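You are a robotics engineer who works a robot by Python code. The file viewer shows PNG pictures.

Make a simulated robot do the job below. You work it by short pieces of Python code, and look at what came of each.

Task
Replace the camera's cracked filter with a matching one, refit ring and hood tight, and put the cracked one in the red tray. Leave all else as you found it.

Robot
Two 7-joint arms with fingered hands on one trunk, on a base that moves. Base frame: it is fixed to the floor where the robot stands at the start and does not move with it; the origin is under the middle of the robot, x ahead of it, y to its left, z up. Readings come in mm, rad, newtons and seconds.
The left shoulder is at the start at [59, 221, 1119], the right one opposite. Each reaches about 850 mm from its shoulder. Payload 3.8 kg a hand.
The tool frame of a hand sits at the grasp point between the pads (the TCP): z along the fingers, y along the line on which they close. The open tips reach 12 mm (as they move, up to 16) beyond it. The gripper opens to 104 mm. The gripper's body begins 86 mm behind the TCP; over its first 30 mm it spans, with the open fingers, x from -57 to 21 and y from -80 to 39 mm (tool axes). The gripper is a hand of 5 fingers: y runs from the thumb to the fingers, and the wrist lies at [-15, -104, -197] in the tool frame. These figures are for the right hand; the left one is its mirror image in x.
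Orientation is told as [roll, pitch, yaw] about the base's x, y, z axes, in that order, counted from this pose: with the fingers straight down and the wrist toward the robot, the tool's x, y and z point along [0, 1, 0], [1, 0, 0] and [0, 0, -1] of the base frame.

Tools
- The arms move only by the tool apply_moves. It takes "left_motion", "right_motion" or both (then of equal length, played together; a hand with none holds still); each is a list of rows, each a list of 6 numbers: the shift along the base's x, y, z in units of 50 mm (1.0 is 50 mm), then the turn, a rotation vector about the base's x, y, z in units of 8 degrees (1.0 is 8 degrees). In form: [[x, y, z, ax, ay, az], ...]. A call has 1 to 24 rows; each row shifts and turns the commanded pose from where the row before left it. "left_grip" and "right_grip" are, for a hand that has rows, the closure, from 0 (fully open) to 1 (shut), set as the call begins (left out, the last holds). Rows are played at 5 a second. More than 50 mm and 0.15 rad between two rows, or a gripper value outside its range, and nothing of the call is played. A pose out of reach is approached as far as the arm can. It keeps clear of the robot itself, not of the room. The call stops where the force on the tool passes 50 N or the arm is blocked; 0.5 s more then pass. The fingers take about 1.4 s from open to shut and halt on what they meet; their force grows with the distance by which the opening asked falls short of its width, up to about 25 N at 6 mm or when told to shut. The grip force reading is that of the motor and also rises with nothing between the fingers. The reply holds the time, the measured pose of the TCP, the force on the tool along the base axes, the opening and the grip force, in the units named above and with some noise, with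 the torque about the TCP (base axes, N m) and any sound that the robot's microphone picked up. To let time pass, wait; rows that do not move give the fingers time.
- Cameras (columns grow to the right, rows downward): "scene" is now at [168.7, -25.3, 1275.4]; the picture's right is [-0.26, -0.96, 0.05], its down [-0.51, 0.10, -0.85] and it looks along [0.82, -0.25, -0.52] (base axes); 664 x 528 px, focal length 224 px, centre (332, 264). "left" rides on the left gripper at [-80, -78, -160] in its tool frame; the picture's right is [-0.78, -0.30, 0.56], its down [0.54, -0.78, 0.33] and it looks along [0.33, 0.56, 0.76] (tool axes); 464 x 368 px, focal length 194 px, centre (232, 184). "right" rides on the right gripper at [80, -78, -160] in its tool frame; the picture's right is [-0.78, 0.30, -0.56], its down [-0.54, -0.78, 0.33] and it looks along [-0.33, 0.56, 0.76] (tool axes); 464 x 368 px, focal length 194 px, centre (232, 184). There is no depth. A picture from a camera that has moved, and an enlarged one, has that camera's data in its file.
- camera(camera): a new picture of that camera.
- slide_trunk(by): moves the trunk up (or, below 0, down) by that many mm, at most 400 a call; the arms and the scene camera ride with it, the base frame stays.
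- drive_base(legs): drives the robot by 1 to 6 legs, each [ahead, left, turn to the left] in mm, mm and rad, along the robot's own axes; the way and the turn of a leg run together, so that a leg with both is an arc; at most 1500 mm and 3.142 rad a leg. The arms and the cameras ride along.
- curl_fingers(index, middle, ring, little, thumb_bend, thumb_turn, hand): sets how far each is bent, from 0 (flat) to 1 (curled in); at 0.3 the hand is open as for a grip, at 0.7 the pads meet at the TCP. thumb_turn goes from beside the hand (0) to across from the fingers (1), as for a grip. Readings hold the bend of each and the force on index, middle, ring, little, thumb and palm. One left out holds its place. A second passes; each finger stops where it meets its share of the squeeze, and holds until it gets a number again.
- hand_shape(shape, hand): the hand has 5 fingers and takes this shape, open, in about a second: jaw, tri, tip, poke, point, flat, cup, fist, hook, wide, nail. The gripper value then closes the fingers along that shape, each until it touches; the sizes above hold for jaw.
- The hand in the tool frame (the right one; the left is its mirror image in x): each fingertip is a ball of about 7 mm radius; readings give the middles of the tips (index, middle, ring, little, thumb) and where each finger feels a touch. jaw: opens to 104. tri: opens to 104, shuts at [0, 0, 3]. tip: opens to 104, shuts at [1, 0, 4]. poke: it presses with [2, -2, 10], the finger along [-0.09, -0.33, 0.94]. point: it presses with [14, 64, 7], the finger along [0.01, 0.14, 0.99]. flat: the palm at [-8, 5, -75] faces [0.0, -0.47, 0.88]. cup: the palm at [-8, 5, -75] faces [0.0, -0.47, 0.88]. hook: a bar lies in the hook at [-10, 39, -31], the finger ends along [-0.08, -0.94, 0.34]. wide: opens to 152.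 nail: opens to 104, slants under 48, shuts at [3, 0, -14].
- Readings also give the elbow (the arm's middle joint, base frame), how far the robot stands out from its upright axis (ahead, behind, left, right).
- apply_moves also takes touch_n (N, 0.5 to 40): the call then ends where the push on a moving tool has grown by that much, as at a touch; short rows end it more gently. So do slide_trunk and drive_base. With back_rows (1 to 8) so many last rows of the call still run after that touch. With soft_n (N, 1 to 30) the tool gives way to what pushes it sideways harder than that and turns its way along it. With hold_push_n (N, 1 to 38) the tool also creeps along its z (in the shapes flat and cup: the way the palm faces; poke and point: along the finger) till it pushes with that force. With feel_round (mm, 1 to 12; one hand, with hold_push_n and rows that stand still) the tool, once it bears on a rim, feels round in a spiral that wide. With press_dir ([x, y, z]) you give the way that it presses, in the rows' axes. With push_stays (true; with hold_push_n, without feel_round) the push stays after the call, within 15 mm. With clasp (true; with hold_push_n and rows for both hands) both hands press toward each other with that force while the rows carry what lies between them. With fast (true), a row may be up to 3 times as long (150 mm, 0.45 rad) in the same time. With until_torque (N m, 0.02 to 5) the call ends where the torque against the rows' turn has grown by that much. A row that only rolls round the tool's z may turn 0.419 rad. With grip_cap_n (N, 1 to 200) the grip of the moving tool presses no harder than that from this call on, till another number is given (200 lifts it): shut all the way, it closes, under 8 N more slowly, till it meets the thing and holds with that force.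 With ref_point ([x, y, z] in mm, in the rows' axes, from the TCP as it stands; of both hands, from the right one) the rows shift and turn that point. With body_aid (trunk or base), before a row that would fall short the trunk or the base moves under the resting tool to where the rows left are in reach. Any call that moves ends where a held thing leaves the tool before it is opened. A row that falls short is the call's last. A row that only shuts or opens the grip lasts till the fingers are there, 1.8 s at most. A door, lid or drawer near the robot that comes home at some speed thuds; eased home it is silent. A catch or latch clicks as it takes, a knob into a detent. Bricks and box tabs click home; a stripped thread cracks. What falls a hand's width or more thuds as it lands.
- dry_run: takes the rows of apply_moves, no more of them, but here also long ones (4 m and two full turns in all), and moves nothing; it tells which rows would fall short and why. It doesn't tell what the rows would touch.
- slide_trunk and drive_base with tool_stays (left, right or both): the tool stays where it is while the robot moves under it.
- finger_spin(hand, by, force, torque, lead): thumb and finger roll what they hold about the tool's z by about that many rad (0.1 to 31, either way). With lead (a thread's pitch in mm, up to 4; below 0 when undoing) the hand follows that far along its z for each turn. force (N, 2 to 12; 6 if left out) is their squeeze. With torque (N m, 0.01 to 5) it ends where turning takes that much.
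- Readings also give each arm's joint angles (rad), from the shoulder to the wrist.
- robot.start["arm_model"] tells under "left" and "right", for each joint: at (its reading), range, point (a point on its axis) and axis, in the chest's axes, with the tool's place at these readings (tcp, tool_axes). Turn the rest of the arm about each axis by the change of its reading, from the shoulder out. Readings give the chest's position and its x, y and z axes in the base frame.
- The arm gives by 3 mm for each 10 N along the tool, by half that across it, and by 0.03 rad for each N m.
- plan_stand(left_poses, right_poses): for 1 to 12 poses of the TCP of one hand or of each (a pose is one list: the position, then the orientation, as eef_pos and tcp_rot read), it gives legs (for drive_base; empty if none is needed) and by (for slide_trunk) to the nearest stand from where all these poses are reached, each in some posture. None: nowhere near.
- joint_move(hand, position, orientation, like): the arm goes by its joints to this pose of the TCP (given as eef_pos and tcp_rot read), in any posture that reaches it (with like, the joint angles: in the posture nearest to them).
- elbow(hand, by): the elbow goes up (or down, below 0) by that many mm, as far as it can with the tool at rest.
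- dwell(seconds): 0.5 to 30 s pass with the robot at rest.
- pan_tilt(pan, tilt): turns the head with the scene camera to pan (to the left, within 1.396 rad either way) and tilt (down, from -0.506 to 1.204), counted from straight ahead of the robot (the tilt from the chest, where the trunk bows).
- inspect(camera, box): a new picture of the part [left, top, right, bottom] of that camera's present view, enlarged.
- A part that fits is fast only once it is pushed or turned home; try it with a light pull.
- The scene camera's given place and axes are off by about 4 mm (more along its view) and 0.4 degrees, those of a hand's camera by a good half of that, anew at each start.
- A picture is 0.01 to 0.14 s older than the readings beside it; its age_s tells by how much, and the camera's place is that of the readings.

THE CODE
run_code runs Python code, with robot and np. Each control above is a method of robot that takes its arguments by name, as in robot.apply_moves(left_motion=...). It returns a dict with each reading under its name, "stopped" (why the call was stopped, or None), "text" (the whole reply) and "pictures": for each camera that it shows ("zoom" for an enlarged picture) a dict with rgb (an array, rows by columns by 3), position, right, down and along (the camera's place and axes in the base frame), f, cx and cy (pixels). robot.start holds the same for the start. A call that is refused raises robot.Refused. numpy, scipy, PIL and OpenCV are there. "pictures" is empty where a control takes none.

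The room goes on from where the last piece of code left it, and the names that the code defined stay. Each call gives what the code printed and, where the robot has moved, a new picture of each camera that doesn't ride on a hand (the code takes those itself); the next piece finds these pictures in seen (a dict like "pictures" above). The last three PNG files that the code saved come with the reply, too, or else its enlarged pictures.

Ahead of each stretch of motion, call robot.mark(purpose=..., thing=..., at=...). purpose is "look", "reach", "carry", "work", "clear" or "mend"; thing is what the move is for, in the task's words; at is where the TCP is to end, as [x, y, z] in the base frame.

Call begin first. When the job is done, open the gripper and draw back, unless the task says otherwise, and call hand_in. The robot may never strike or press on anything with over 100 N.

Request:
begin()

```text
The code runs in /workdir/runs/start0.
t: 0.0
left_eef_pos: [485.6, 114.2, 1090.8]
left_tcp_rot: [0.001, 0.003, 0.002]
left_contact_force: [-0.2, -0.8, 0.3]
left_wrist_torque: [0.03, 0.0, 0.02]
left_opening: 103.6
left_finger_force: 0.1
left_shape: jaw
left_bend: [0.3, 0.3, 0.3, 0.3, 0.3, 0.97]
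left_finger forces: [0.1, 0.0, 0.0, 0.1, 0.0, 0.1]
left_fingertips: [[-5.2, 58.0, 2.9], [11.2, 59.5, 4.5], [27.5, 60.4, -0.5], [42.7, 56.4, -19.0], [-0.7, -58.8, 1.7]]
left_joint angles: [1.492, 0.607, -0.756, 2.046, 0.983, -2.011, 1.0]
left_elbow: [308.6, 372.2, 1076.9]
right_eef_pos: [516.5, -283.9, 1037.4]
right_tcp_rot: [-0.001, 0.0, 0.0]
right_contact_force: [-0.3, 1.1, -0.2]
right_wrist_torque: [-0.01, -0.01, 0.0]
right_opening: 103.7
right_finger_force: 0.1
right_shape: jaw
right_bend: [0.3, 0.3, 0.3, 0.3, 0.3, 0.97]
right_finger forces: [0.0, 0.0, 0.0, 0.0, 0.0, 0.0]
right_fingertips: [[6.0, 58.8, 3.3], [-10.0, 59.2, 4.4], [-28.1, 59.6, 0.5], [-43.2, 56.5, -19.2], [0.2, -59.0, 1.8]]
right_joint angles: [1.208, 1.127, -0.588, 2.021, -2.007, 1.611, -2.489]
right_elbow: [190.7, -475.9, 1071.3]
trunk travel left (down, up): [-200.0, 256.0]
robot x, y, heading: [-1.3, -1.2, -0.001]
stands out: [594.0, 316.0, 446.0, 556.0]
chest position: [20.2, 0.1, 1126.1]
chest axes: [[0.9851, 0.0, -0.1722], [0.0, 1.0, 0.0], [0.1722, 0.0, 0.9851]]
head pan, tilt: [-0.271, 0.377]
at 0 s; pictures: scene
```

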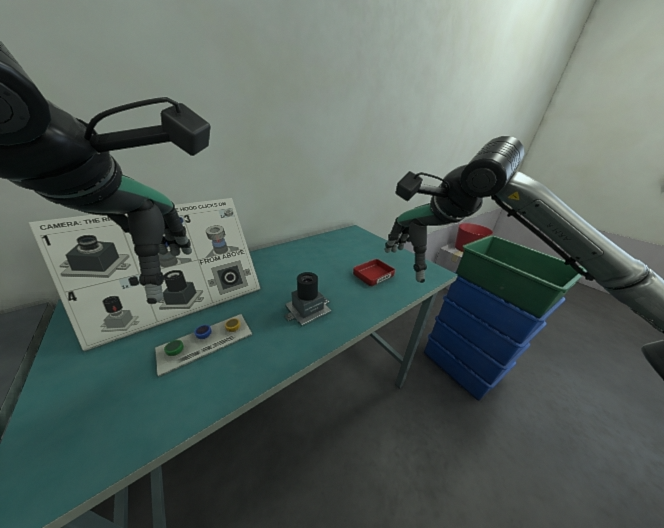

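```python
from PIL import Image
import json
print(robot.start.keys())
def save(p,name):
    Image.fromarray(np.asarray(p['rgb']).astype(np.uint8)).save(name)
for i,b in enumerate([[20,190,270,360],[270,255,350,335],[145,305,260,385]]):
    r=robot.inspect(camera='scene',box=b)
    p=r['pictures']['zoom']
    print({k:v for k,v in p.items() if k!='rgb'},p['rgb'].shape)
    save(p,f'z{i}.png')
print(robot.start['arm_model'])
```

```text
dict_keys(['stopped', 'text', 't', 'left_eef_pos', 'left_tcp_rot', 'left_contact_force', 'left_wrist_torque', 'left_opening', 'left_finger_force', 'left_shape', 'left_bend', 'left_finger forces', 'left_fingertips', 'left_joint angles', 'left_elbow', 'right_eef_pos', 'right_tcp_rot', 'right_contact_force', 'right_wrist_torque', 'right_opening', 'right_finger_force', 'right_shape', 'right_bend', 'right_finger forces', 'right_fingertips', 'right_joint angles', 'right_elbow', 'trunk travel left (down, up)', 'robot x, y, heading', 'stands out', 'chest position', 'chest axes', 'head pan, tilt', 'pictures', 'arm_model'])
{'position': array([ 168.7,  -25.3, 1275.4]), 'right': array([-0.2638, -0.9635,  0.0461]), 'down': array([-0.5092,  0.0985, -0.855 ]), 'along': array([ 0.8192, -0.249 , -0.5166]), 'f': 593.7, 'cx': 828.7, 'cy': 234.8, 'age_s': 0.045} (528, 664, 3)
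{'position': array([ 168.7,  -25.3, 1275.4]), 'right': array([-0.2638, -0.9635,  0.0461]), 'down': array([-0.5092,  0.0985, -0.855 ]), 'along': array([ 0.8192, -0.249 , -0.5166]), 'f': 1475.2, 'cx': 477.2, 'cy': 59.4, 'age_s': 0.045} (528, 664, 3)
{'position': array([ 168.7,  -25.3, 1275.4]), 'right': array([-0.2638, -0.9635,  0.0461]), 'down': array([-0.5092,  0.0985, -0.855 ]), 'along': array([ 0.8192, -0.249 , -0.5166]), 'f': 1290.6, 'cx': 1079.7, 'cy': -203.7, 'age_s': 0.045} (528, 664, 3)
{'left': {'at': [1.49261, 0.60825, -0.75573, 2.04518, 0.98245, -2.0101, 1.0006], 'range': [[-1.15192, 2.96706], [-0.40143, 2.56563], [-2.56563, 2.56563], [0.03491, 2.51327], [-2.86234, 2.86234], [-2.00713, 2.00713], [-3.00197, 3.00197]], 'point': [[39.7, 152.1, 0.2], [39.7, 221.1, 0.2], [111.3, 271.2, -5.4], [291.8, 371.4, 2.1], [321.9, 298.9, 77.8], [327.4, 129.0, 222.2], [367.5, 129.0, 184.6]], 'axis': [[0.0, -1.0, 0.0], [0.0778, 0.0, 0.997], [-0.8182, -0.5714, 0.0639], [0.3612, -0.5973, -0.7161], [-0.0243, 0.7616, -0.6475], [-0.575, -0.5405, -0.6142], [-0.7299, -0.0005, 0.6836]], 'slides': [False, False, False, False, False, False, False], 'tcp': [464.1, 114.1, 45.8], 'tool_axes': [[-0.0009, 1.0, -0.0003], [0.9852, 0.001, 0.1715], [0.1715, -0.0002, -0.9852]]}, 'right': {'at': [1.20707, 1.12731, -0.588, 2.02127, -2.00695, 1.61042, -2.48832], 'range': [[-1.15192, 2.96706], [-0.40143, 2.56563], [-2.56563, 2.56563], [0.03491, 2.51327], [-2.86234, 2.86234], [-2.00713, 2.00713], [-3.00197, 3.00197]], 'point': [[39.7, -152.0, 0.2], [39.7, -221.1, 0.2], [74.8, -300.2, -13.1], [179.4, -477.8, -26.6], [253.8, -435.0, 40.7], [368.2, -299.5, 175.9], [408.4, -299.5, 138.3]], 'axis': [[0.0, -1.0, 0.0], [-0.3554, 0.0, -0.9347], [0.4011, -0.9032, -0.1525], [-0.5053, -0.357, 0.7856], [0.5131, 0.6076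, 0.6062], [-0.4154, 0.7939, -0.4441], [0.7302, -0.0001, -0.6833]], 'slides': [False, False, False, False, False, False, False], 'tcp': [505.0, -284.5, -0.4], 'tool_axes': [[-0.0001, 1.0, -0.0003], [0.9851, 0.0001, 0.172], [0.172, -0.0003, -0.9851]]}}
at 0 s; pictures: z0.png, z1.png, z2.png
```

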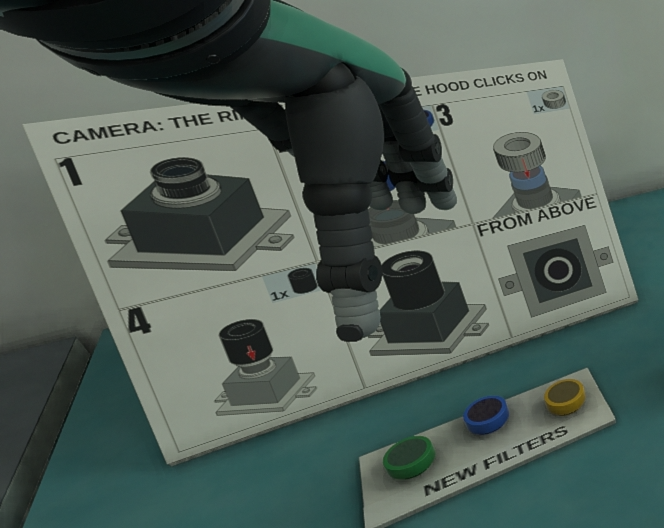

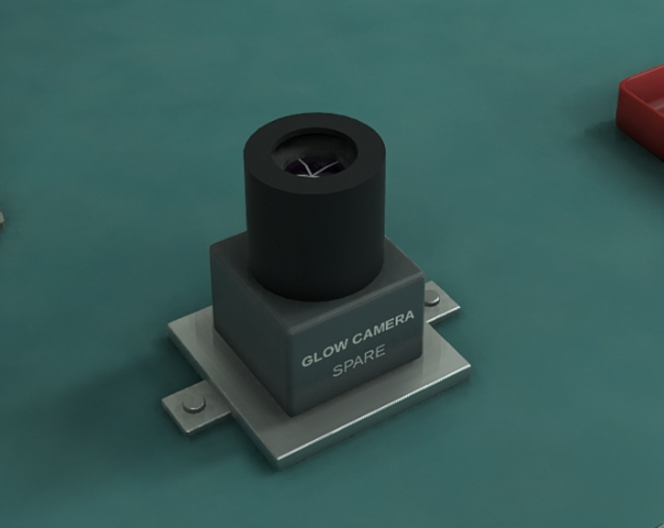

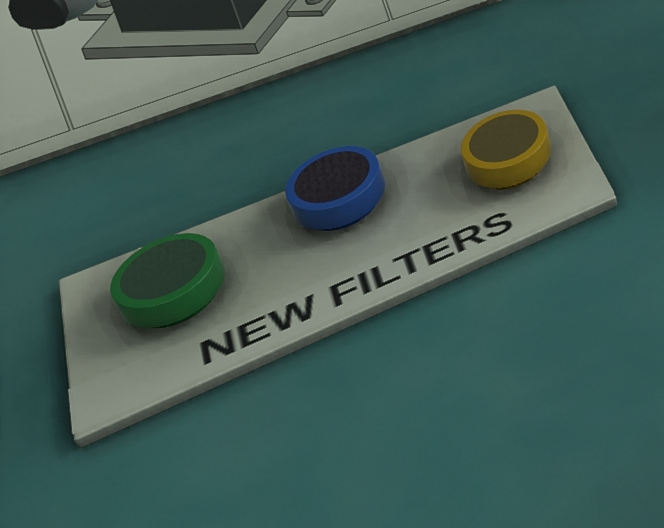

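```python
import pickle
P={}
for c in ['left','right']:
    r=robot.camera(camera=c)
    p=r['pictures'][c]; P[c+'0']=p
    print({k:v for k,v in p.items() if k!='rgb'},p['rgb'].shape)
    im=Image.fromarray(p['rgb']); im=im.resize((im.width*2,im.height*2),Image.LANCZOS); im.save(c+'0.png')
P['scene0']=robot.start['pictures']['scene']
```

```text
{'position': array([ 407.7,   33.2, 1250. ]), 'right': array([-0.2953, -0.7765, -0.5566]), 'down': array([-0.7783,  0.5334, -0.3312]), 'along': array([ 0.5541,  0.3355, -0.7619]), 'f': 193.5, 'cx': 232.0, 'cy': 184.0, 'age_s': 0.04} (368, 464, 3)
{'position': array([ 440.1, -203.6, 1197.4]), 'right': array([ 0.2959, -0.7763,  0.5566]), 'down': array([-0.7774, -0.5343, -0.3319]), 'along': array([ 0.555 , -0.3345, -0.7616]), 'f': 193.5, 'cx': 232.0, 'cy': 184.0, 'age_s': 0.02} (368, 464, 3)
at 0 s; pictures: left0.png, right0.png
```

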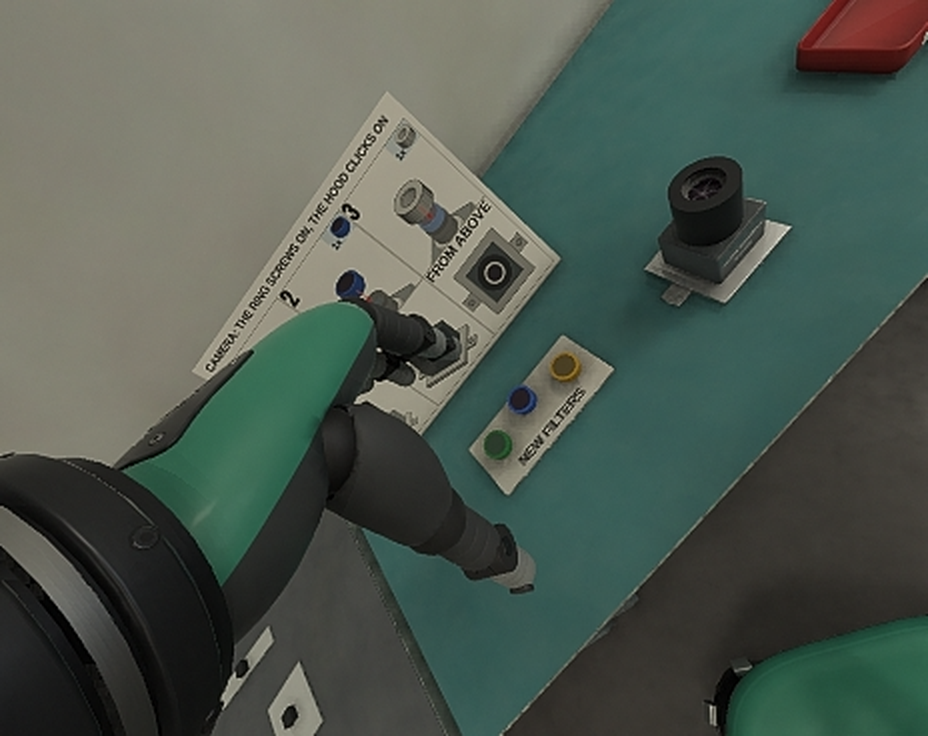

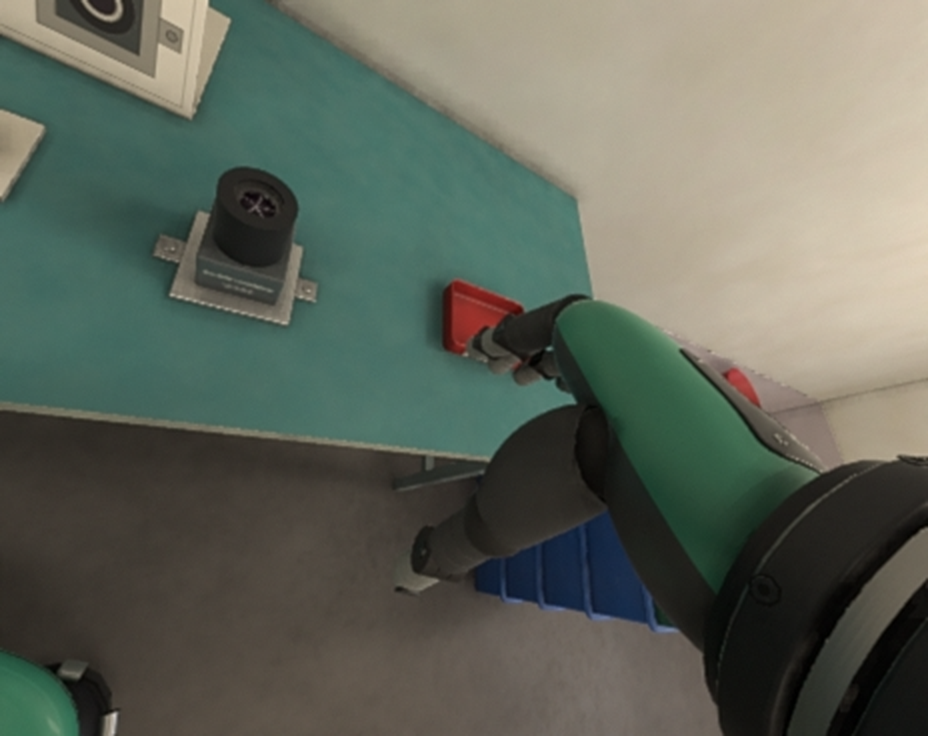

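```python
def zoom(cam,box,name):
    r=robot.inspect(camera=cam,box=box)
    p=r['pictures']['zoom']; P[name]=p
    save(p,name+'.png'); 
    return p
zoom('left',[130,40,290,180],'L_board')
zoom('left',[315,70,400,160],'L_cam')
zoom('right',[70,75,165,170],'R_cam')
```

```text
at 0 s; pictures: L_board.png, L_cam.png, R_cam.png
```

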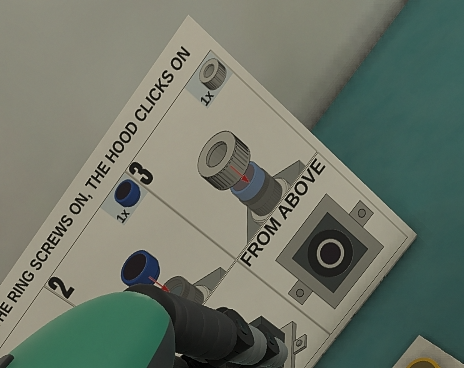

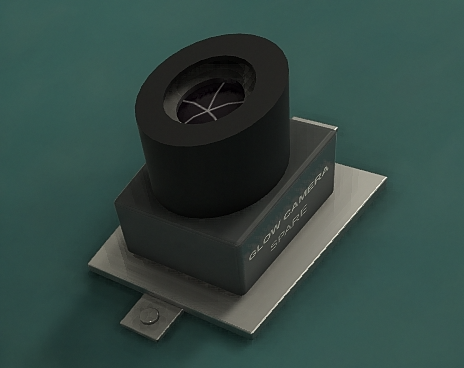

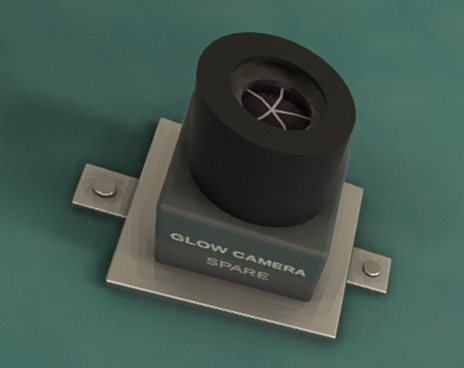

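```python
zoom('scene',[50,220,140,290],'S_b1')
zoom('scene',[175,195,260,300],'S_b3')
zoom('scene',[340,245,410,300],'S_tray')
```

```text
at 0 s; pictures: S_b1.png, S_b3.png, S_tray.png
```

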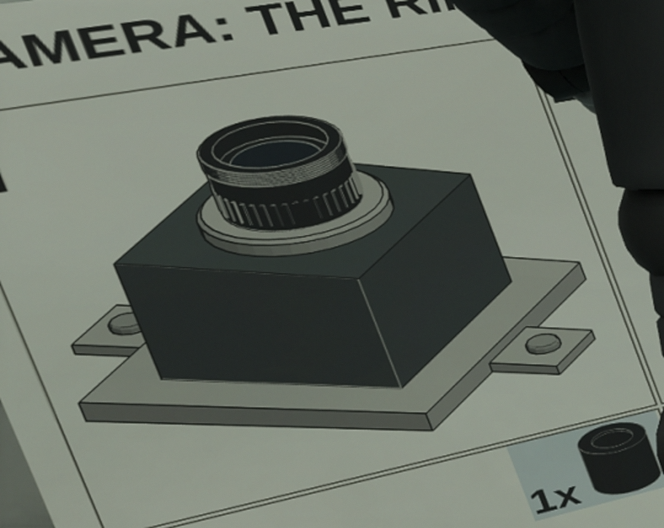

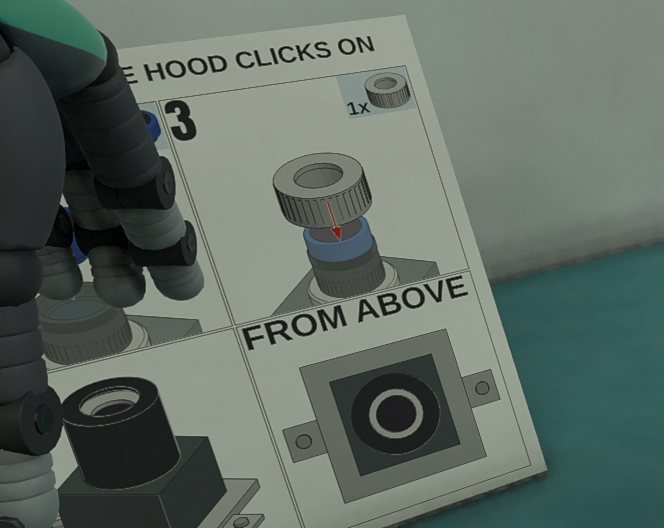

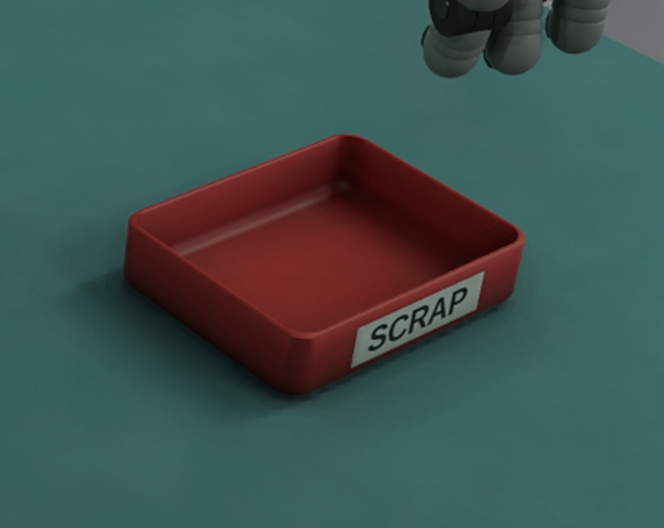

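```python
def zq(cam,box,name):
    r=robot.inspect(camera=cam,box=box)
    p=r['pictures']['zoom']; P[name]=p
    return p
zq('scene',[270,255,350,335],'z1'); zq('scene',[145,305,260,385],'z2')
def ray(p,u,v):
    d=np.array(p['along'])+np.array(p['right'])*(u-p['cx'])/p['f']+np.array(p['down'])*(v-p['cy'])/p['f']
    return np.array(p['position'],float),d/np.linalg.norm(d)
def tri(obs):
    A=np.zeros((3,3));b=np.zeros(3);R=[]
    for n,u,v in obs:
        o,d=ray(P[n] if isinstance(n,str) else n,u,v);M=np.eye(3)-np.outer(d,d);A+=M;b+=M@o;R.append((o,M))
    x=np.linalg.solve(A,b)
    return x.round(1),[round(float(np.linalg.norm(M@(x-o))),1) for o,M in R]
def onz(n,u,v,z):
    o,d=ray(P[n] if isinstance(n,str) else n,u,v);return o+d*(z-o[2])/d[2]
def proj(n,x):
    p=P[n] if isinstance(n,str) else n
    d=np.asarray(x,float)-np.array(p['position']);w=d@np.array(p['along'])
    return np.stack([p['cx']+p['f']*(d@np.array(p['right']))/w,p['cy']+p['f']*(d@np.array(p['down']))/w],-1)
print('hood top',tri([('z1',315,153),('L_cam',212,88),('R_cam',276,90)]))
print('bolt l',tri([('z1',194,401),('L_cam',149,314),('R_cam',104,187)]))
print('bolt r',tri([('z1',431,297),('R_cam',371,267)]))
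print('FL',tri([('z1',278,458),('L_cam',252,331),('R_cam',106,279)]))
print('FR',tri([('z1',471,364),('L_cam',387,177),('R_cam',336,336)]))
print('BL',tri([('z1',168,324),('L_cam',88,264),('R_cam',161,118)]))
print('crack',tri([('L_cam',208,111),('R_cam',271,109)]))
print('body FLtop',tri([('z1',290,333),('L_cam',240,248),('R_cam',158,204)]))
zoom('left',[225,160,315,250],'L_filt')
zoom('left',[390,0,464,50],'L_tray')
zoom('right',[210,130,280,190],'R_tray')
```

```text
hood top (array([ 664.4, -107.6,  923. ]), [2.3, 2.1, 1.0])
bolt l (array([645.3, -51.1, 813.6]), [2.4, 1.9, 2.1])
bolt r (array([ 684. , -165.9,  821.7]), [0.4, 0.4])
FL (array([604.6, -80.7, 815. ]), [1.7, 1.7, 1.4])
FR (array([ 640.6, -172.1,  814.7]), [3.0, 3.3, 0.8])
BL (array([694.5, -44.5, 815.4]), [2.9, 2.4, 2.1])
crack (array([ 668.9, -105.8,  903.6]), [0.3, 0.3])
body FLtop (array([623.4, -89.4, 864.2]), [2.4, 2.8, 0.9])
at 0 s; pictures: L_filt.png, L_tray.png, R_tray.png
```

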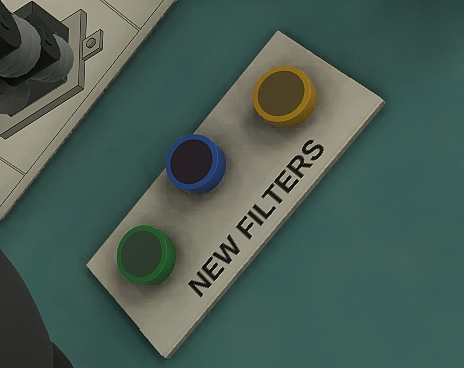

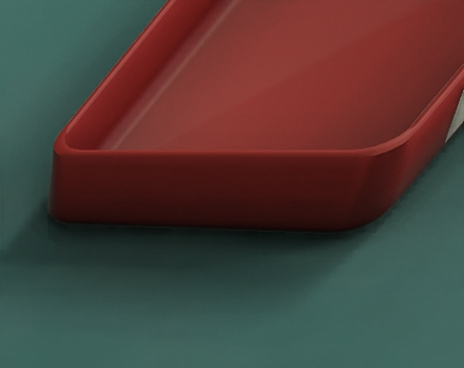

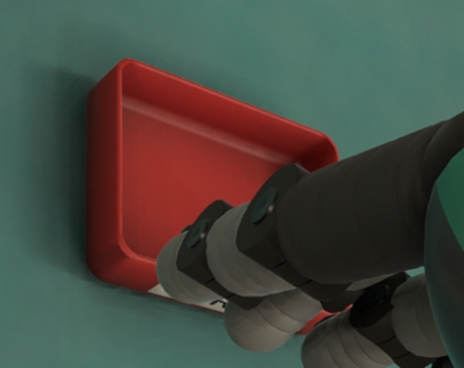

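```python
for n,a,b in [('g',(166,268),(143,251)),('b',(333,177),(192,160)),('y',(504,137),(281,93))]:
    print(n,tri([('z2',*a),('L_filt',*b)]))
for n,a,b in [('mat BL',(60,280),(86,265)),('mat BR',(555,86),(278,31)),('mat FR',(617,198),(385,100)),('mat FL',(76,440),(165,356))]:
    print(n,tri([('z2',*a),('L_filt',*b)]))
print('tray BL',tri([('S_tray',133,215),('L_tray',58,150),('R_tray',125,61)]))
print('tray FL',tri([('S_tray',298,337),('L_tray',385,152),('R_tray',122,254)]))
for uv in [(133,215),(298,337),(523,237),(345,135)]: print(onz('S_tray',*uv,838).round())
print('table edge')
for uv in [(50,524),(457,275),(356,226),(200,428),(57,305)]: print(onz('scene0',*uv,810).round())
print('board')
for uv in [(83,351),(260,290)]: print(onz('scene0',*uv,810).round())
print(tri([('S_b3',406,15),('L_board',188,15)]), tri([('S_b3',546,469),('L_board',416,233)]))
# diameters
for n,u0,u1,v in [('z1',244,386,153)]:
    print(np.linalg.norm(onz(n,u0,v,923)-onz(n,u1,v,923)))
    print(np.linalg.norm(onz(n,272,v,923)-onz(n,358,v,923)))
```

```text
g (array([588. , 212.8, 834.6]), [1.7, 1.7])
b (array([621.5, 159.6, 837.1]), [1.0, 1.0])
y (array([626.9,  92.8, 839.7]), [0.1, 0.1])
mat BL (array([606.9, 260.9, 817.7]), [1.3, 1.3])
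mat BR (array([673.5,  77.8, 823.2]), [0.6, 0.6])
mat FR (array([600.4,  47.8, 818.4]), [0.5, 0.5])
mat FL (array([533.2, 233.2, 812. ]), [1.4, 1.4])
tray BL (array([ 811.7, -302.9,  840.1]), [6.0, 6.0, 0.8])
tray FL (array([ 729. , -337.3,  835.8]), [5.0, 4.5, 1.9])
[ 823. -311.  838.]
[ 733. -341.  838.]
[ 778. -457.  838.]
[ 867. -422.  838.]
table edge
[335. 295. 810.]
[ 733. -709.  810.]
[1284. -494.  810.]
[408. 131. 810.]
[838. 583. 810.]
board
[641. 420. 810.]
[792.  28. 810.]
(array([ 842.2,   71.4, 1097.7]), [2.8, 2.8]) (array([777.3,  27.2, 827.4]), [1.0, 1.0])
58.57433927466533
35.47426644516654
at 0 s; pictures: none, as the robot has not moved
```

```python
from scipy.spatial.transform import Rotation as Ro
r=robot.camera(camera='right'); print(r.keys()); print(r['text'])
R0=np.array([[0,1,0],[1,0,0],[0,0,-1.]]).T
def Rtool(rpy): return Ro.from_euler('xyz',rpy).as_matrix()@R0
S=dict(robot.start)
def dr(hand,pts,p0=None,yaw0=0):
    p=np.array(S[hand+'_eef_pos'],float); y=S[hand+'_tcp_rot'][2]
    rows=[]
    for q in pts:
        rows.append([*((np.array(q[:3])-p)/50),0,0,(np.radians(q[3])-y)/np.radians(8)]); p=np.array(q[:3],float); y=np.radians(q[3])
    r=robot.dry_run(**{hand+'_motion':rows}); print(r['text']); return r
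dr('right',[(620,-140,1000,10),(665,-108,980,10),(665,-108,900,10),(665,-108,980,10),(680,-260,930,0),(680,-260,850,0),(680,-260,950,0),(790,-380,900,-10),(790,-380,825,-10),(790,-380,950,-10),(665,-108,980,10)])
dr('left',[(620,-40,1020,-20),(665,-108,980,-25),(665,-108,900,-25),(665,-108,900,20),(665,-108,900,-70),(665,-108,980,-25),(480,350,1000,0)])
```

```text
dict_keys(['stopped', 'text', 'taken', 'pictures'])
taken
right hand would fall short: row 8, 9, 10 (row 8: joint 7 at its end (1 is at the shoulder); short by 35.0 mm and 0.035 rad; another posture of the arm reaches the last pose; with body_aid the robot looks for a place from which the rows are in reach)
right fingertips at the last pose, as now bent (base frame): [[722.0, -93.0, 978.0], [726.0, -109.0, 977.0], [729.0, -126.0, 981.0], [730.0, -141.0, 1000.0], [608.0, -119.0, 979.0]]
every row is in reach
left fingertips at the last pose, as now bent (base frame): [[538.0, 344.0, 997.0], [539.0, 361.0, 996.0], [540.0, 378.0, 1000.0], [537.0, 393.0, 1019.0], [421.0, 350.0, 999.0]]
at 0 s; pictures: scene
```

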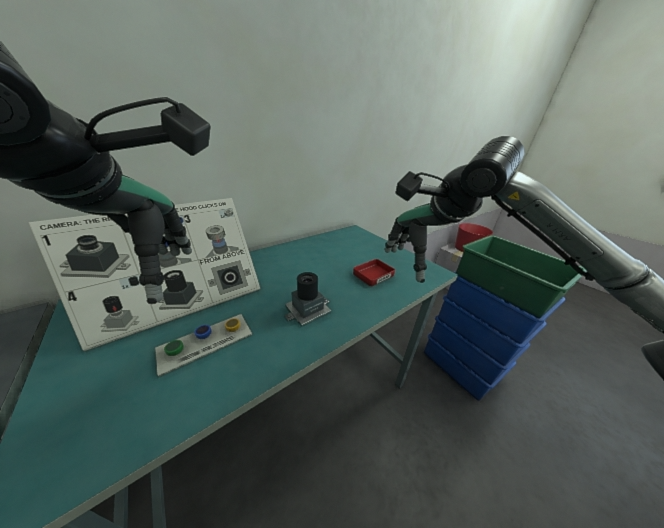

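```python
def dr(hand,pts,quiet=False):
    p=np.array(S[hand+'_eef_pos'],float); y=S[hand+'_tcp_rot'][2]
    rows=[]
    for q in pts:
        rows.append([*((np.array(q[:3])-p)/50),0,0,(np.radians(q[3])-y)/np.radians(8)]); p=np.array(q[:3],float); y=np.radians(q[3])
    r=robot.dry_run(**{hand+'_motion':rows}); print(r['text'].split('\n')[0]); return r
for yw in [-30,0,10,20,30]:
    print(yw,end=' ')
    dr('right',[(665,-108,980,20),(665,-108,900,20),(665,-108,980,20),(780,-375,900,yw),(780,-375,825,yw),(780,-375,950,yw),(665,-108,980,20)])
for yw in [0,20,40]:
    print('blue',yw,end=' ')
    dr('right',[(665,-108,980,20),(621,160,930,yw),(621,160,830,yw)])
AM=robot.start['arm_model']
def fk(hand,q,chest=None,cax=None):
    m=AM[hand]; T=np.eye(4); pts=[]
    for i in range(7):
        a=np.array(m['axis'][i]);a=a/np.linalg.norm(a);p=np.array(m['point'][i])
        pts.append(T[:3,:3]@p+T[:3,3])
        Rm=Ro.from_rotvec(a*(q[i]-m['at'][i])).as_matrix()
        Ti=np.eye(4);Ti[:3,:3]=Rm;Ti[:3,3]=p-Rm@p;T=T@Ti
    tcp=T[:3,:3]@np.array(m['tcp'])+T[:3,3]; ax=T[:3,:3]@np.array(m['tool_axes']).T
    C=np.array(S['chest axes']).T; c=np.array(S['chest position'])
    return C@tcp+c, C@ax, [C@p+c for p in pts]
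for h in ['left','right']:
    a=fk(h,S[h+'_joint angles']); print(a[0].round(),a[1].round(2),np.array(a[2]).round())
```

```text
-30 right hand would fall short: row 4, 5, 6, 7 (row 4: the arm is stretched; short by 20.0 mm and 0.052 rad; another posture of the arm reaches the last pose; with body_aid the robot looks for a place from which the rows are in reach)
0 right hand would fall short: row 4, 5, 6, 7 (row 4: joint 7 at its end (1 is at the shoulder); short by 88.0 mm and 0.105 rad; another posture of the arm reaches the last pose; with body_aid the robot looks for a place from which the rows are in reach)
10 right hand would fall short: row 4, 5, 6, 7 (row 4: joint 7 at its end (1 is at the shoulder); short by 148.0 mm and 0.07 rad; another posture of the arm reaches the last pose; with body_aid the robot looks for a place from which the rows are in reach)
20 right hand would fall short: row 4, 5, 6, 7 (row 4: joint 7 at its end (1 is at the shoulder); short by 190.0 mm and 0.0 rad; another posture of the arm reaches the last pose; with body_aid the robot looks for a place from which the rows are in reach)
30 right hand would fall short: row 4, 5, 6, 7 (row 4: joint 7 at its end (1 is at the shoulder); short by 212.0 mm and 0.122 rad; another posture of the arm reaches the last pose; with body_aid the robot looks for a place from which the rows are in reach)
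blue 0 right hand would fall short: row 2, 3 (row 2: the arm would meet the other arm; short by 80.0 mm and 0.087 rad; another posture of the arm reaches the last pose; with body_aid the robot looks for a place from which the rows are in reach)
blue 20 right hand would fall short: row 2, 3 (row 2: the arm would meet the other arm; short by 56.0 mm and 0.0 rad; another posture of the arm reaches the last pose; with body_aid the robot looks for a place from which the rows are in reach)
blue 40 right hand would fall short: row 2, 3 (row 2: the arm would meet the other arm; short by 28.0 mm and 0.035 rad; another posture of the arm reaches the last pose; with body_aid the robot looks for a place from which the rows are in reach)
[ 485.  114. 1091.] [[ 0.  1. -0.]
 [ 1. -0.  0.]
 [ 0. -0. -1.]] [[  59.  152. 1119.]
 [  59.  221. 1119.]
 [ 129.  271. 1102.]
 [ 308.  371. 1078.]
 [ 351.  299. 1147.]
 [ 381.  129. 1288.]
 [ 414.  129. 1244.]]
[ 518. -284. 1039.] [[-0.  1.  0.]
 [ 1.  0. -0.]
 [-0.  0. -1.]] [[  59. -152. 1119.]
 [  59. -221. 1119.]
 [  92. -300. 1100.]
 [ 192. -478. 1069.]
 [ 277. -435. 1123.]
 [ 413. -299. 1236.]
 [ 446. -299. 1192.]]
at 0 s; pictures: scene
```

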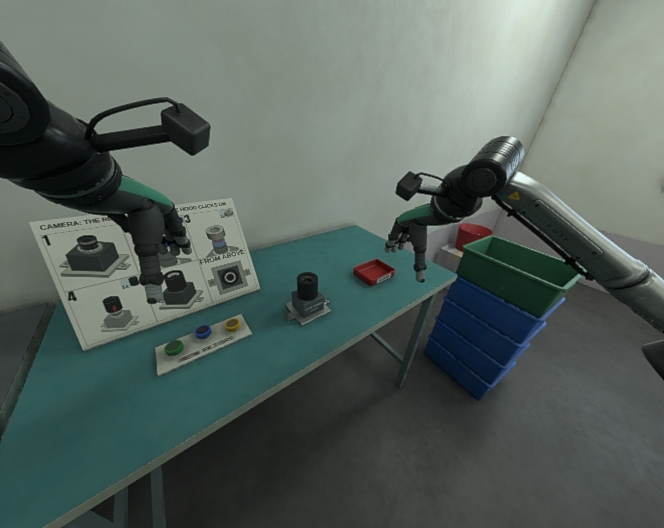

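```python
from scipy.optimize import least_squares
def rel(pt,st):
    c,s=np.cos(np.radians(st[2])),np.sin(np.radians(st[2])); d=np.array(pt[:2])-st[:2]
    return (c*d[0]+s*d[1],-s*d[0]+c*d[1],pt[2],pt[3]-st[2])
def dr2(L,Rr):
    kw={}
    for hand,pts in (('left',L),('right',Rr)):
        p=np.array(S[hand+'_eef_pos'],float); y=S[hand+'_tcp_rot'][2]; rows=[]
        for q in pts:
            rows.append([*((np.array(q[:3])-p)/50),0,0,(np.radians(q[3])-y)/np.radians(8)]); p=np.array(q[:3],float); y=np.radians(q[3])
        kw[hand+'_motion']=rows
    r=robot.dry_run(**kw); print(r['text'].split('\n')[0][:260]); return r
for st in [(100,-50,0),(120,-30,0),(140,-60,0),(120,-60,10)]:
  for (yc,yt,yb) in [(10,-15,30),(0,-25,20),(20,-20,40)]:
    print(st,(yc,yt,yb),end=' ')
    Rr=[(665,-108,980,yc),(665,-108,890,yc),(665,-108,980,yc),(785,-378,900,yt),(785,-378,825,yt),(785,-378,950,yt),(650,0,980,yc),(621,160,930,yb),(621,160,830,yb),(621,160,950,yb),(665,-108,980,yc)]
    Rr=[rel(q,np.array(st)) for q in Rr]
    L=[(400,430,1000,20)]*len(Rr)
    dr2(L,Rr)
print(robot.plan_stand(right_poses=[[785,-378,825,0,0,-0.3],[621,160,830,0,0,0.5],[665,-108,890,0,0,0.1]],left_poses=[[665,-108,890,0,0,-0.4]])['text'])
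```

```text
(100, -50, 0) (10, -15, 30) every row is in reach
(100, -50, 0) (0, -25, 20) every row is in reach
(100, -50, 0) (20, -20, 40) every row is in reach
(120, -30, 0) (10, -15, 30) every row is in reach
(120, -30, 0) (0, -25, 20) every row is in reach
(120, -30, 0) (20, -20, 40) every row is in reach
(140, -60, 0) (10, -15, 30) every row is in reach
(140, -60, 0) (0, -25, 20) every row is in reach
(140, -60, 0) (20, -20, 40) every row is in reach
(120, -60, 10) (10, -15, 30) every row is in reach
(120, -60, 10) (0, -25, 20) every row is in reach
(120, -60, 10) (20, -20, 40) every row is in reach
legs: [[150.0, 0.0, 0.0]]
by: 0.0
at 0 s; pictures: scene
```

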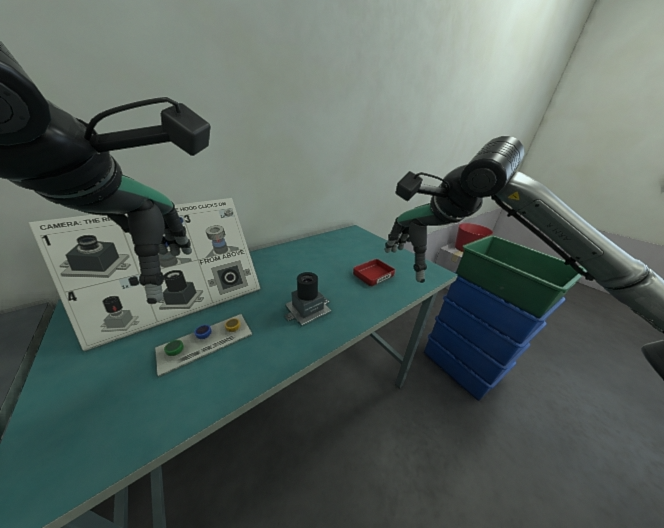

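```python
def upd(r):
    for k,v in r.items():
        if k not in('pictures',): S[k]=v
    return r
def show(r,hands=('left','right')):
    print('t',r.get('t'),'stopped:',r['stopped'])
    for line in r['text'].split('\n'):
        if line.startswith('t:'): continue
        if line.startswith('left_') and 'left' not in hands: continue
        if line.startswith('right_') and 'right' not in hands: continue
        if line.startswith(('trunk travel','stands out','chest axes','head pan')): continue
        print('  ',line)
robot.mark(purpose='reach',thing='hood',at=[636,-314,1037])
r=upd(robot.drive_base(legs=[[120,-30,0]])); show(r)
r=upd(robot.hand_shape(shape='tri',hand='right')); show(r,['right'])
zoom('scene',[265,310,345,400],'S1_cam')
for c in ['left','right']:
    p=robot.camera(camera=c)['pictures'][c]; P[c+'1']=p
    im=Image.fromarray(p['rgb']); im=im.resize((im.width*2,im.height*2),Image.LANCZOS); im.save(c+'1.png')
```

```text
t 2.0 stopped: None
   left_eef_pos: [604.2, 83.4, 1090.4]
   left_tcp_rot: [0.001, 0.003, 0.002]
   left_contact_force: [-0.1, 0.2, 0.1]
   left_wrist_torque: [0.02, -0.01, -0.05]
   left_opening: 103.6
   left_finger_force: 0.0
   left_shape: jaw
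   left_bend: [0.3, 0.3, 0.3, 0.3, 0.3, 0.97]
   left_finger forces: [0.0, 0.0, 0.1, 0.0, 0.0, 0.0]
   left_fingertips: [[-5.2, 58.0, 2.9], [11.2, 59.5, 4.5], [27.5, 60.4, -0.5], [42.7, 56.4, -19.0], [-0.7, -58.8, 1.7]]
   left_joint angles: [1.492, 0.607, -0.756, 2.044, 0.983, -2.011, 1.0]
   left_elbow: [428.7, 342.1, 1079.4]
   right_eef_pos: [636.1, -312.9, 1037.0]
   right_tcp_rot: [-0.001, 0.002, 0.0]
   right_contact_force: [-0.1, 0.3, -0.4]
   right_wrist_torque: [0.0, 0.02, -0.01]
   right_opening: 103.7
   right_finger_force: 0.1
   right_shape: jaw
   right_bend: [0.3, 0.3, 0.3, 0.3, 0.3, 0.97]
   right_finger forces: [0.0, 0.0, 0.1, 0.0, 0.0, 0.0]
   right_fingertips: [[6.0, 58.8, 3.3], [-10.0, 59.2, 4.4], [-28.1, 59.6, 0.5], [-43.2, 56.5, -19.2], [0.2, -59.0, 1.8]]
   right_joint angles: [1.206, 1.127, -0.588, 2.023, -2.007, 1.611, -2.487]
   right_elbow: [308.9, -507.7, 1067.5]
   robot x, y, heading: [121.7, -30.5, 0.003]
   chest position: [139.4, -30.3, 1125.4]
t 2.9 stopped: None
   right_eef_pos: [634.2, -312.6, 1038.0]
   right_tcp_rot: [-0.001, 0.0, 0.0]
   right_contact_force: [0.1, -0.5, 0.2]
   right_wrist_torque: [0.02, 0.0, 0.06]
   right_opening: 102.1
   right_finger_force: 0.0
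   right_shape: tri
   right_bend: [0.31, 0.3, 0.93, 0.93, 0.3, 0.97]
   right_finger forces: [0.1, 0.0, 0.0, 0.0, 0.1, 0.1]
   right_fingertips: [[8.1, 58.4, 3.4], [-9.2, 58.9, 3.7], [-25.6, -7.1, -51.0], [-37.3, -8.5, -57.7], [0.2, -59.0, 1.8]]
   right_joint angles: [1.208, 1.127, -0.588, 2.023, -2.007, 1.611, -2.487]
   right_elbow: [308.9, -507.7, 1067.5]
   robot x, y, heading: [121.4, -30.4, 0.003]
   chest position: [138.3, -28.9, 1126.0]
at 3 s; pictures: scene, S1_cam.png, left1.png, right1.png
```

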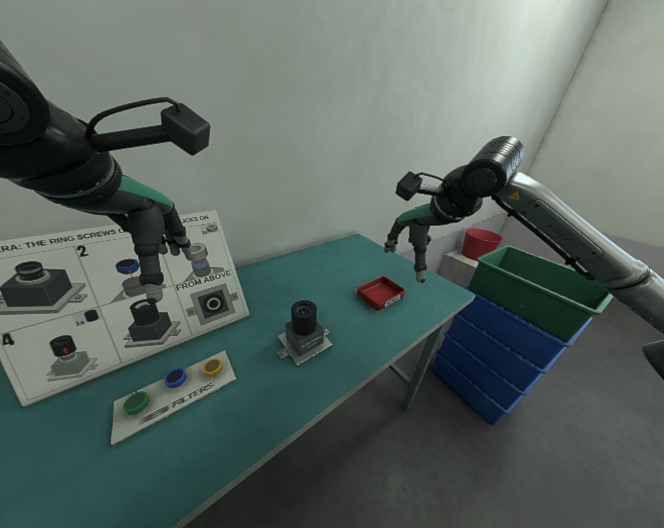

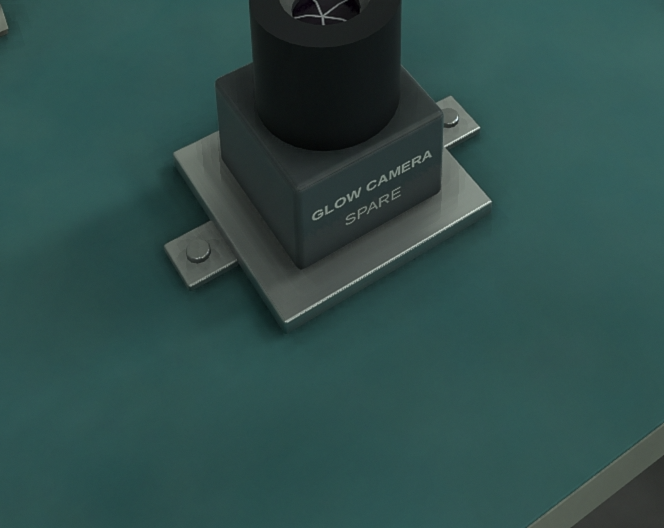

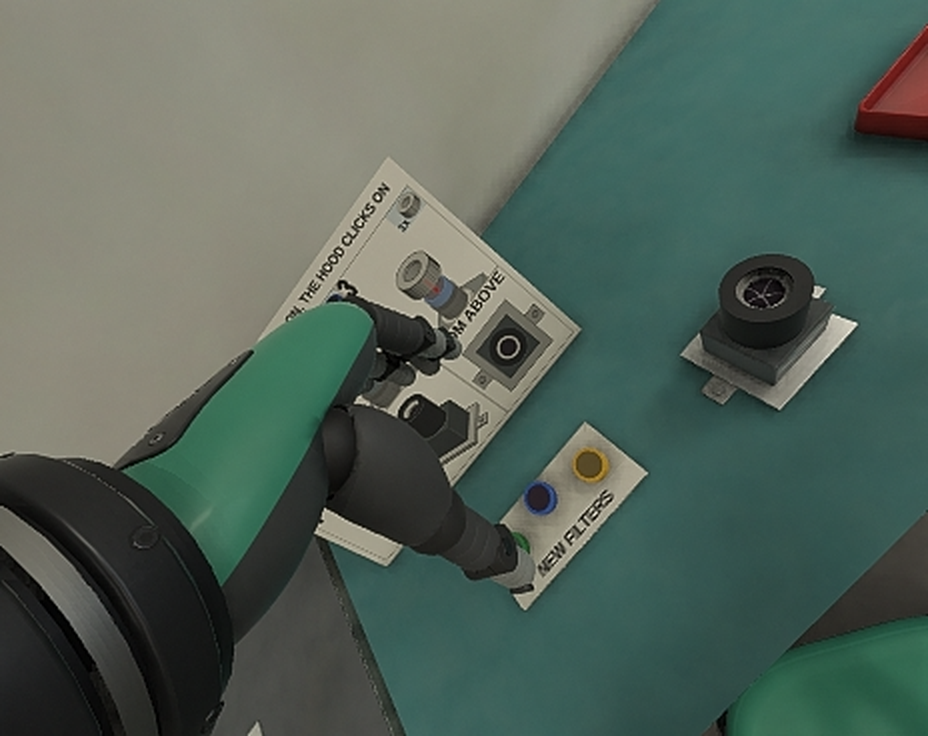

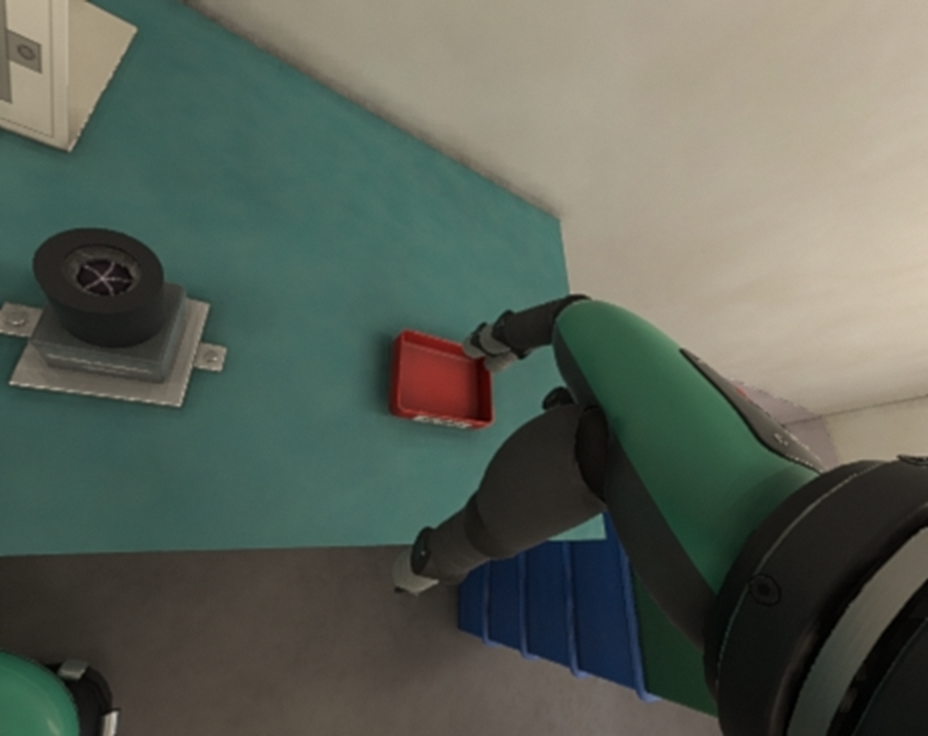

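```python
a=zoom('scene',[262,290,346,370],'S1_cam')
b=zoom('left',[335,120,435,210],'L1_cam')
c=zoom('right',[0,108,118,208],'R1_cam')
for p in (a,b,c,P['left1'],P['right1']): print(p['position'],p['along'],p['f'])
```

```text
[ 286.1  -54.  1275.4] [ 0.8193 -0.249  -0.5165] 1475.2
[ 524.8    4.3 1251.5] [ 0.556   0.334  -0.7612] 791.3
[ 557.1 -231.7 1197.6] [ 0.5551 -0.3361 -0.7609] 712.2
[ 524.8    4.3 1251.5] [ 0.556   0.334  -0.7612] 193.5
[ 557.1 -231.7 1197.6] [ 0.5551 -0.3361 -0.7609] 193.5
at 3 s; pictures: S1_cam.png, L1_cam.png, R1_cam.png
```

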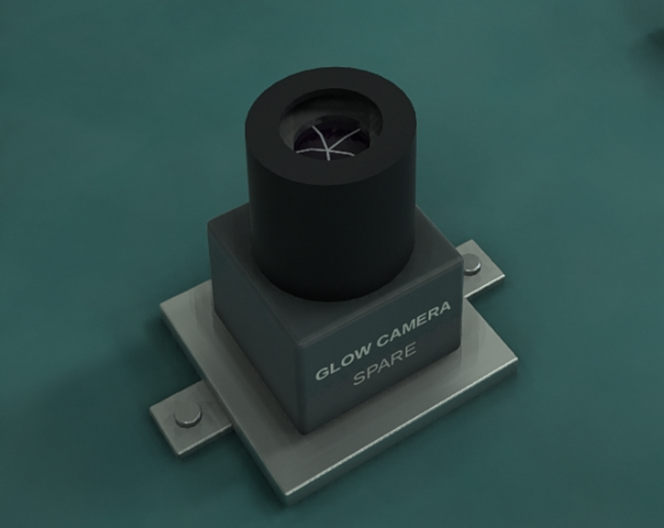

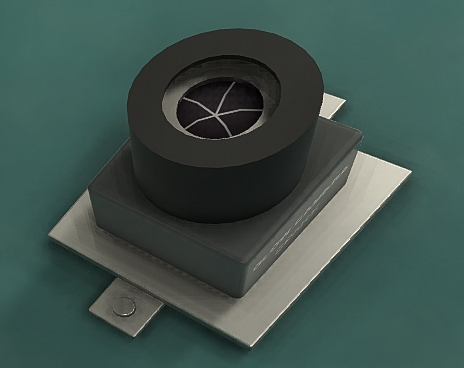

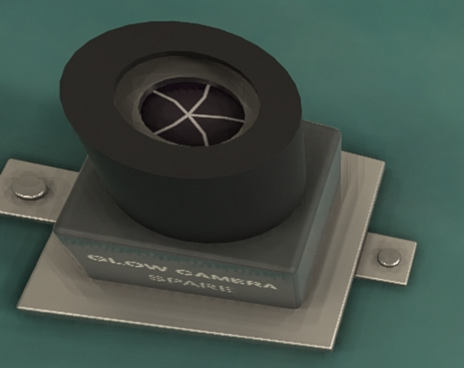

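```python
zoom('scene',[85,235,175,310],'S1_b2')
zoom('scene',[105,345,240,450],'S1_filt')
zoom('right',[185,155,260,225],'R1_tray')
```

```text
at 3 s; pictures: S1_b2.png, S1_filt.png, R1_tray.png
```

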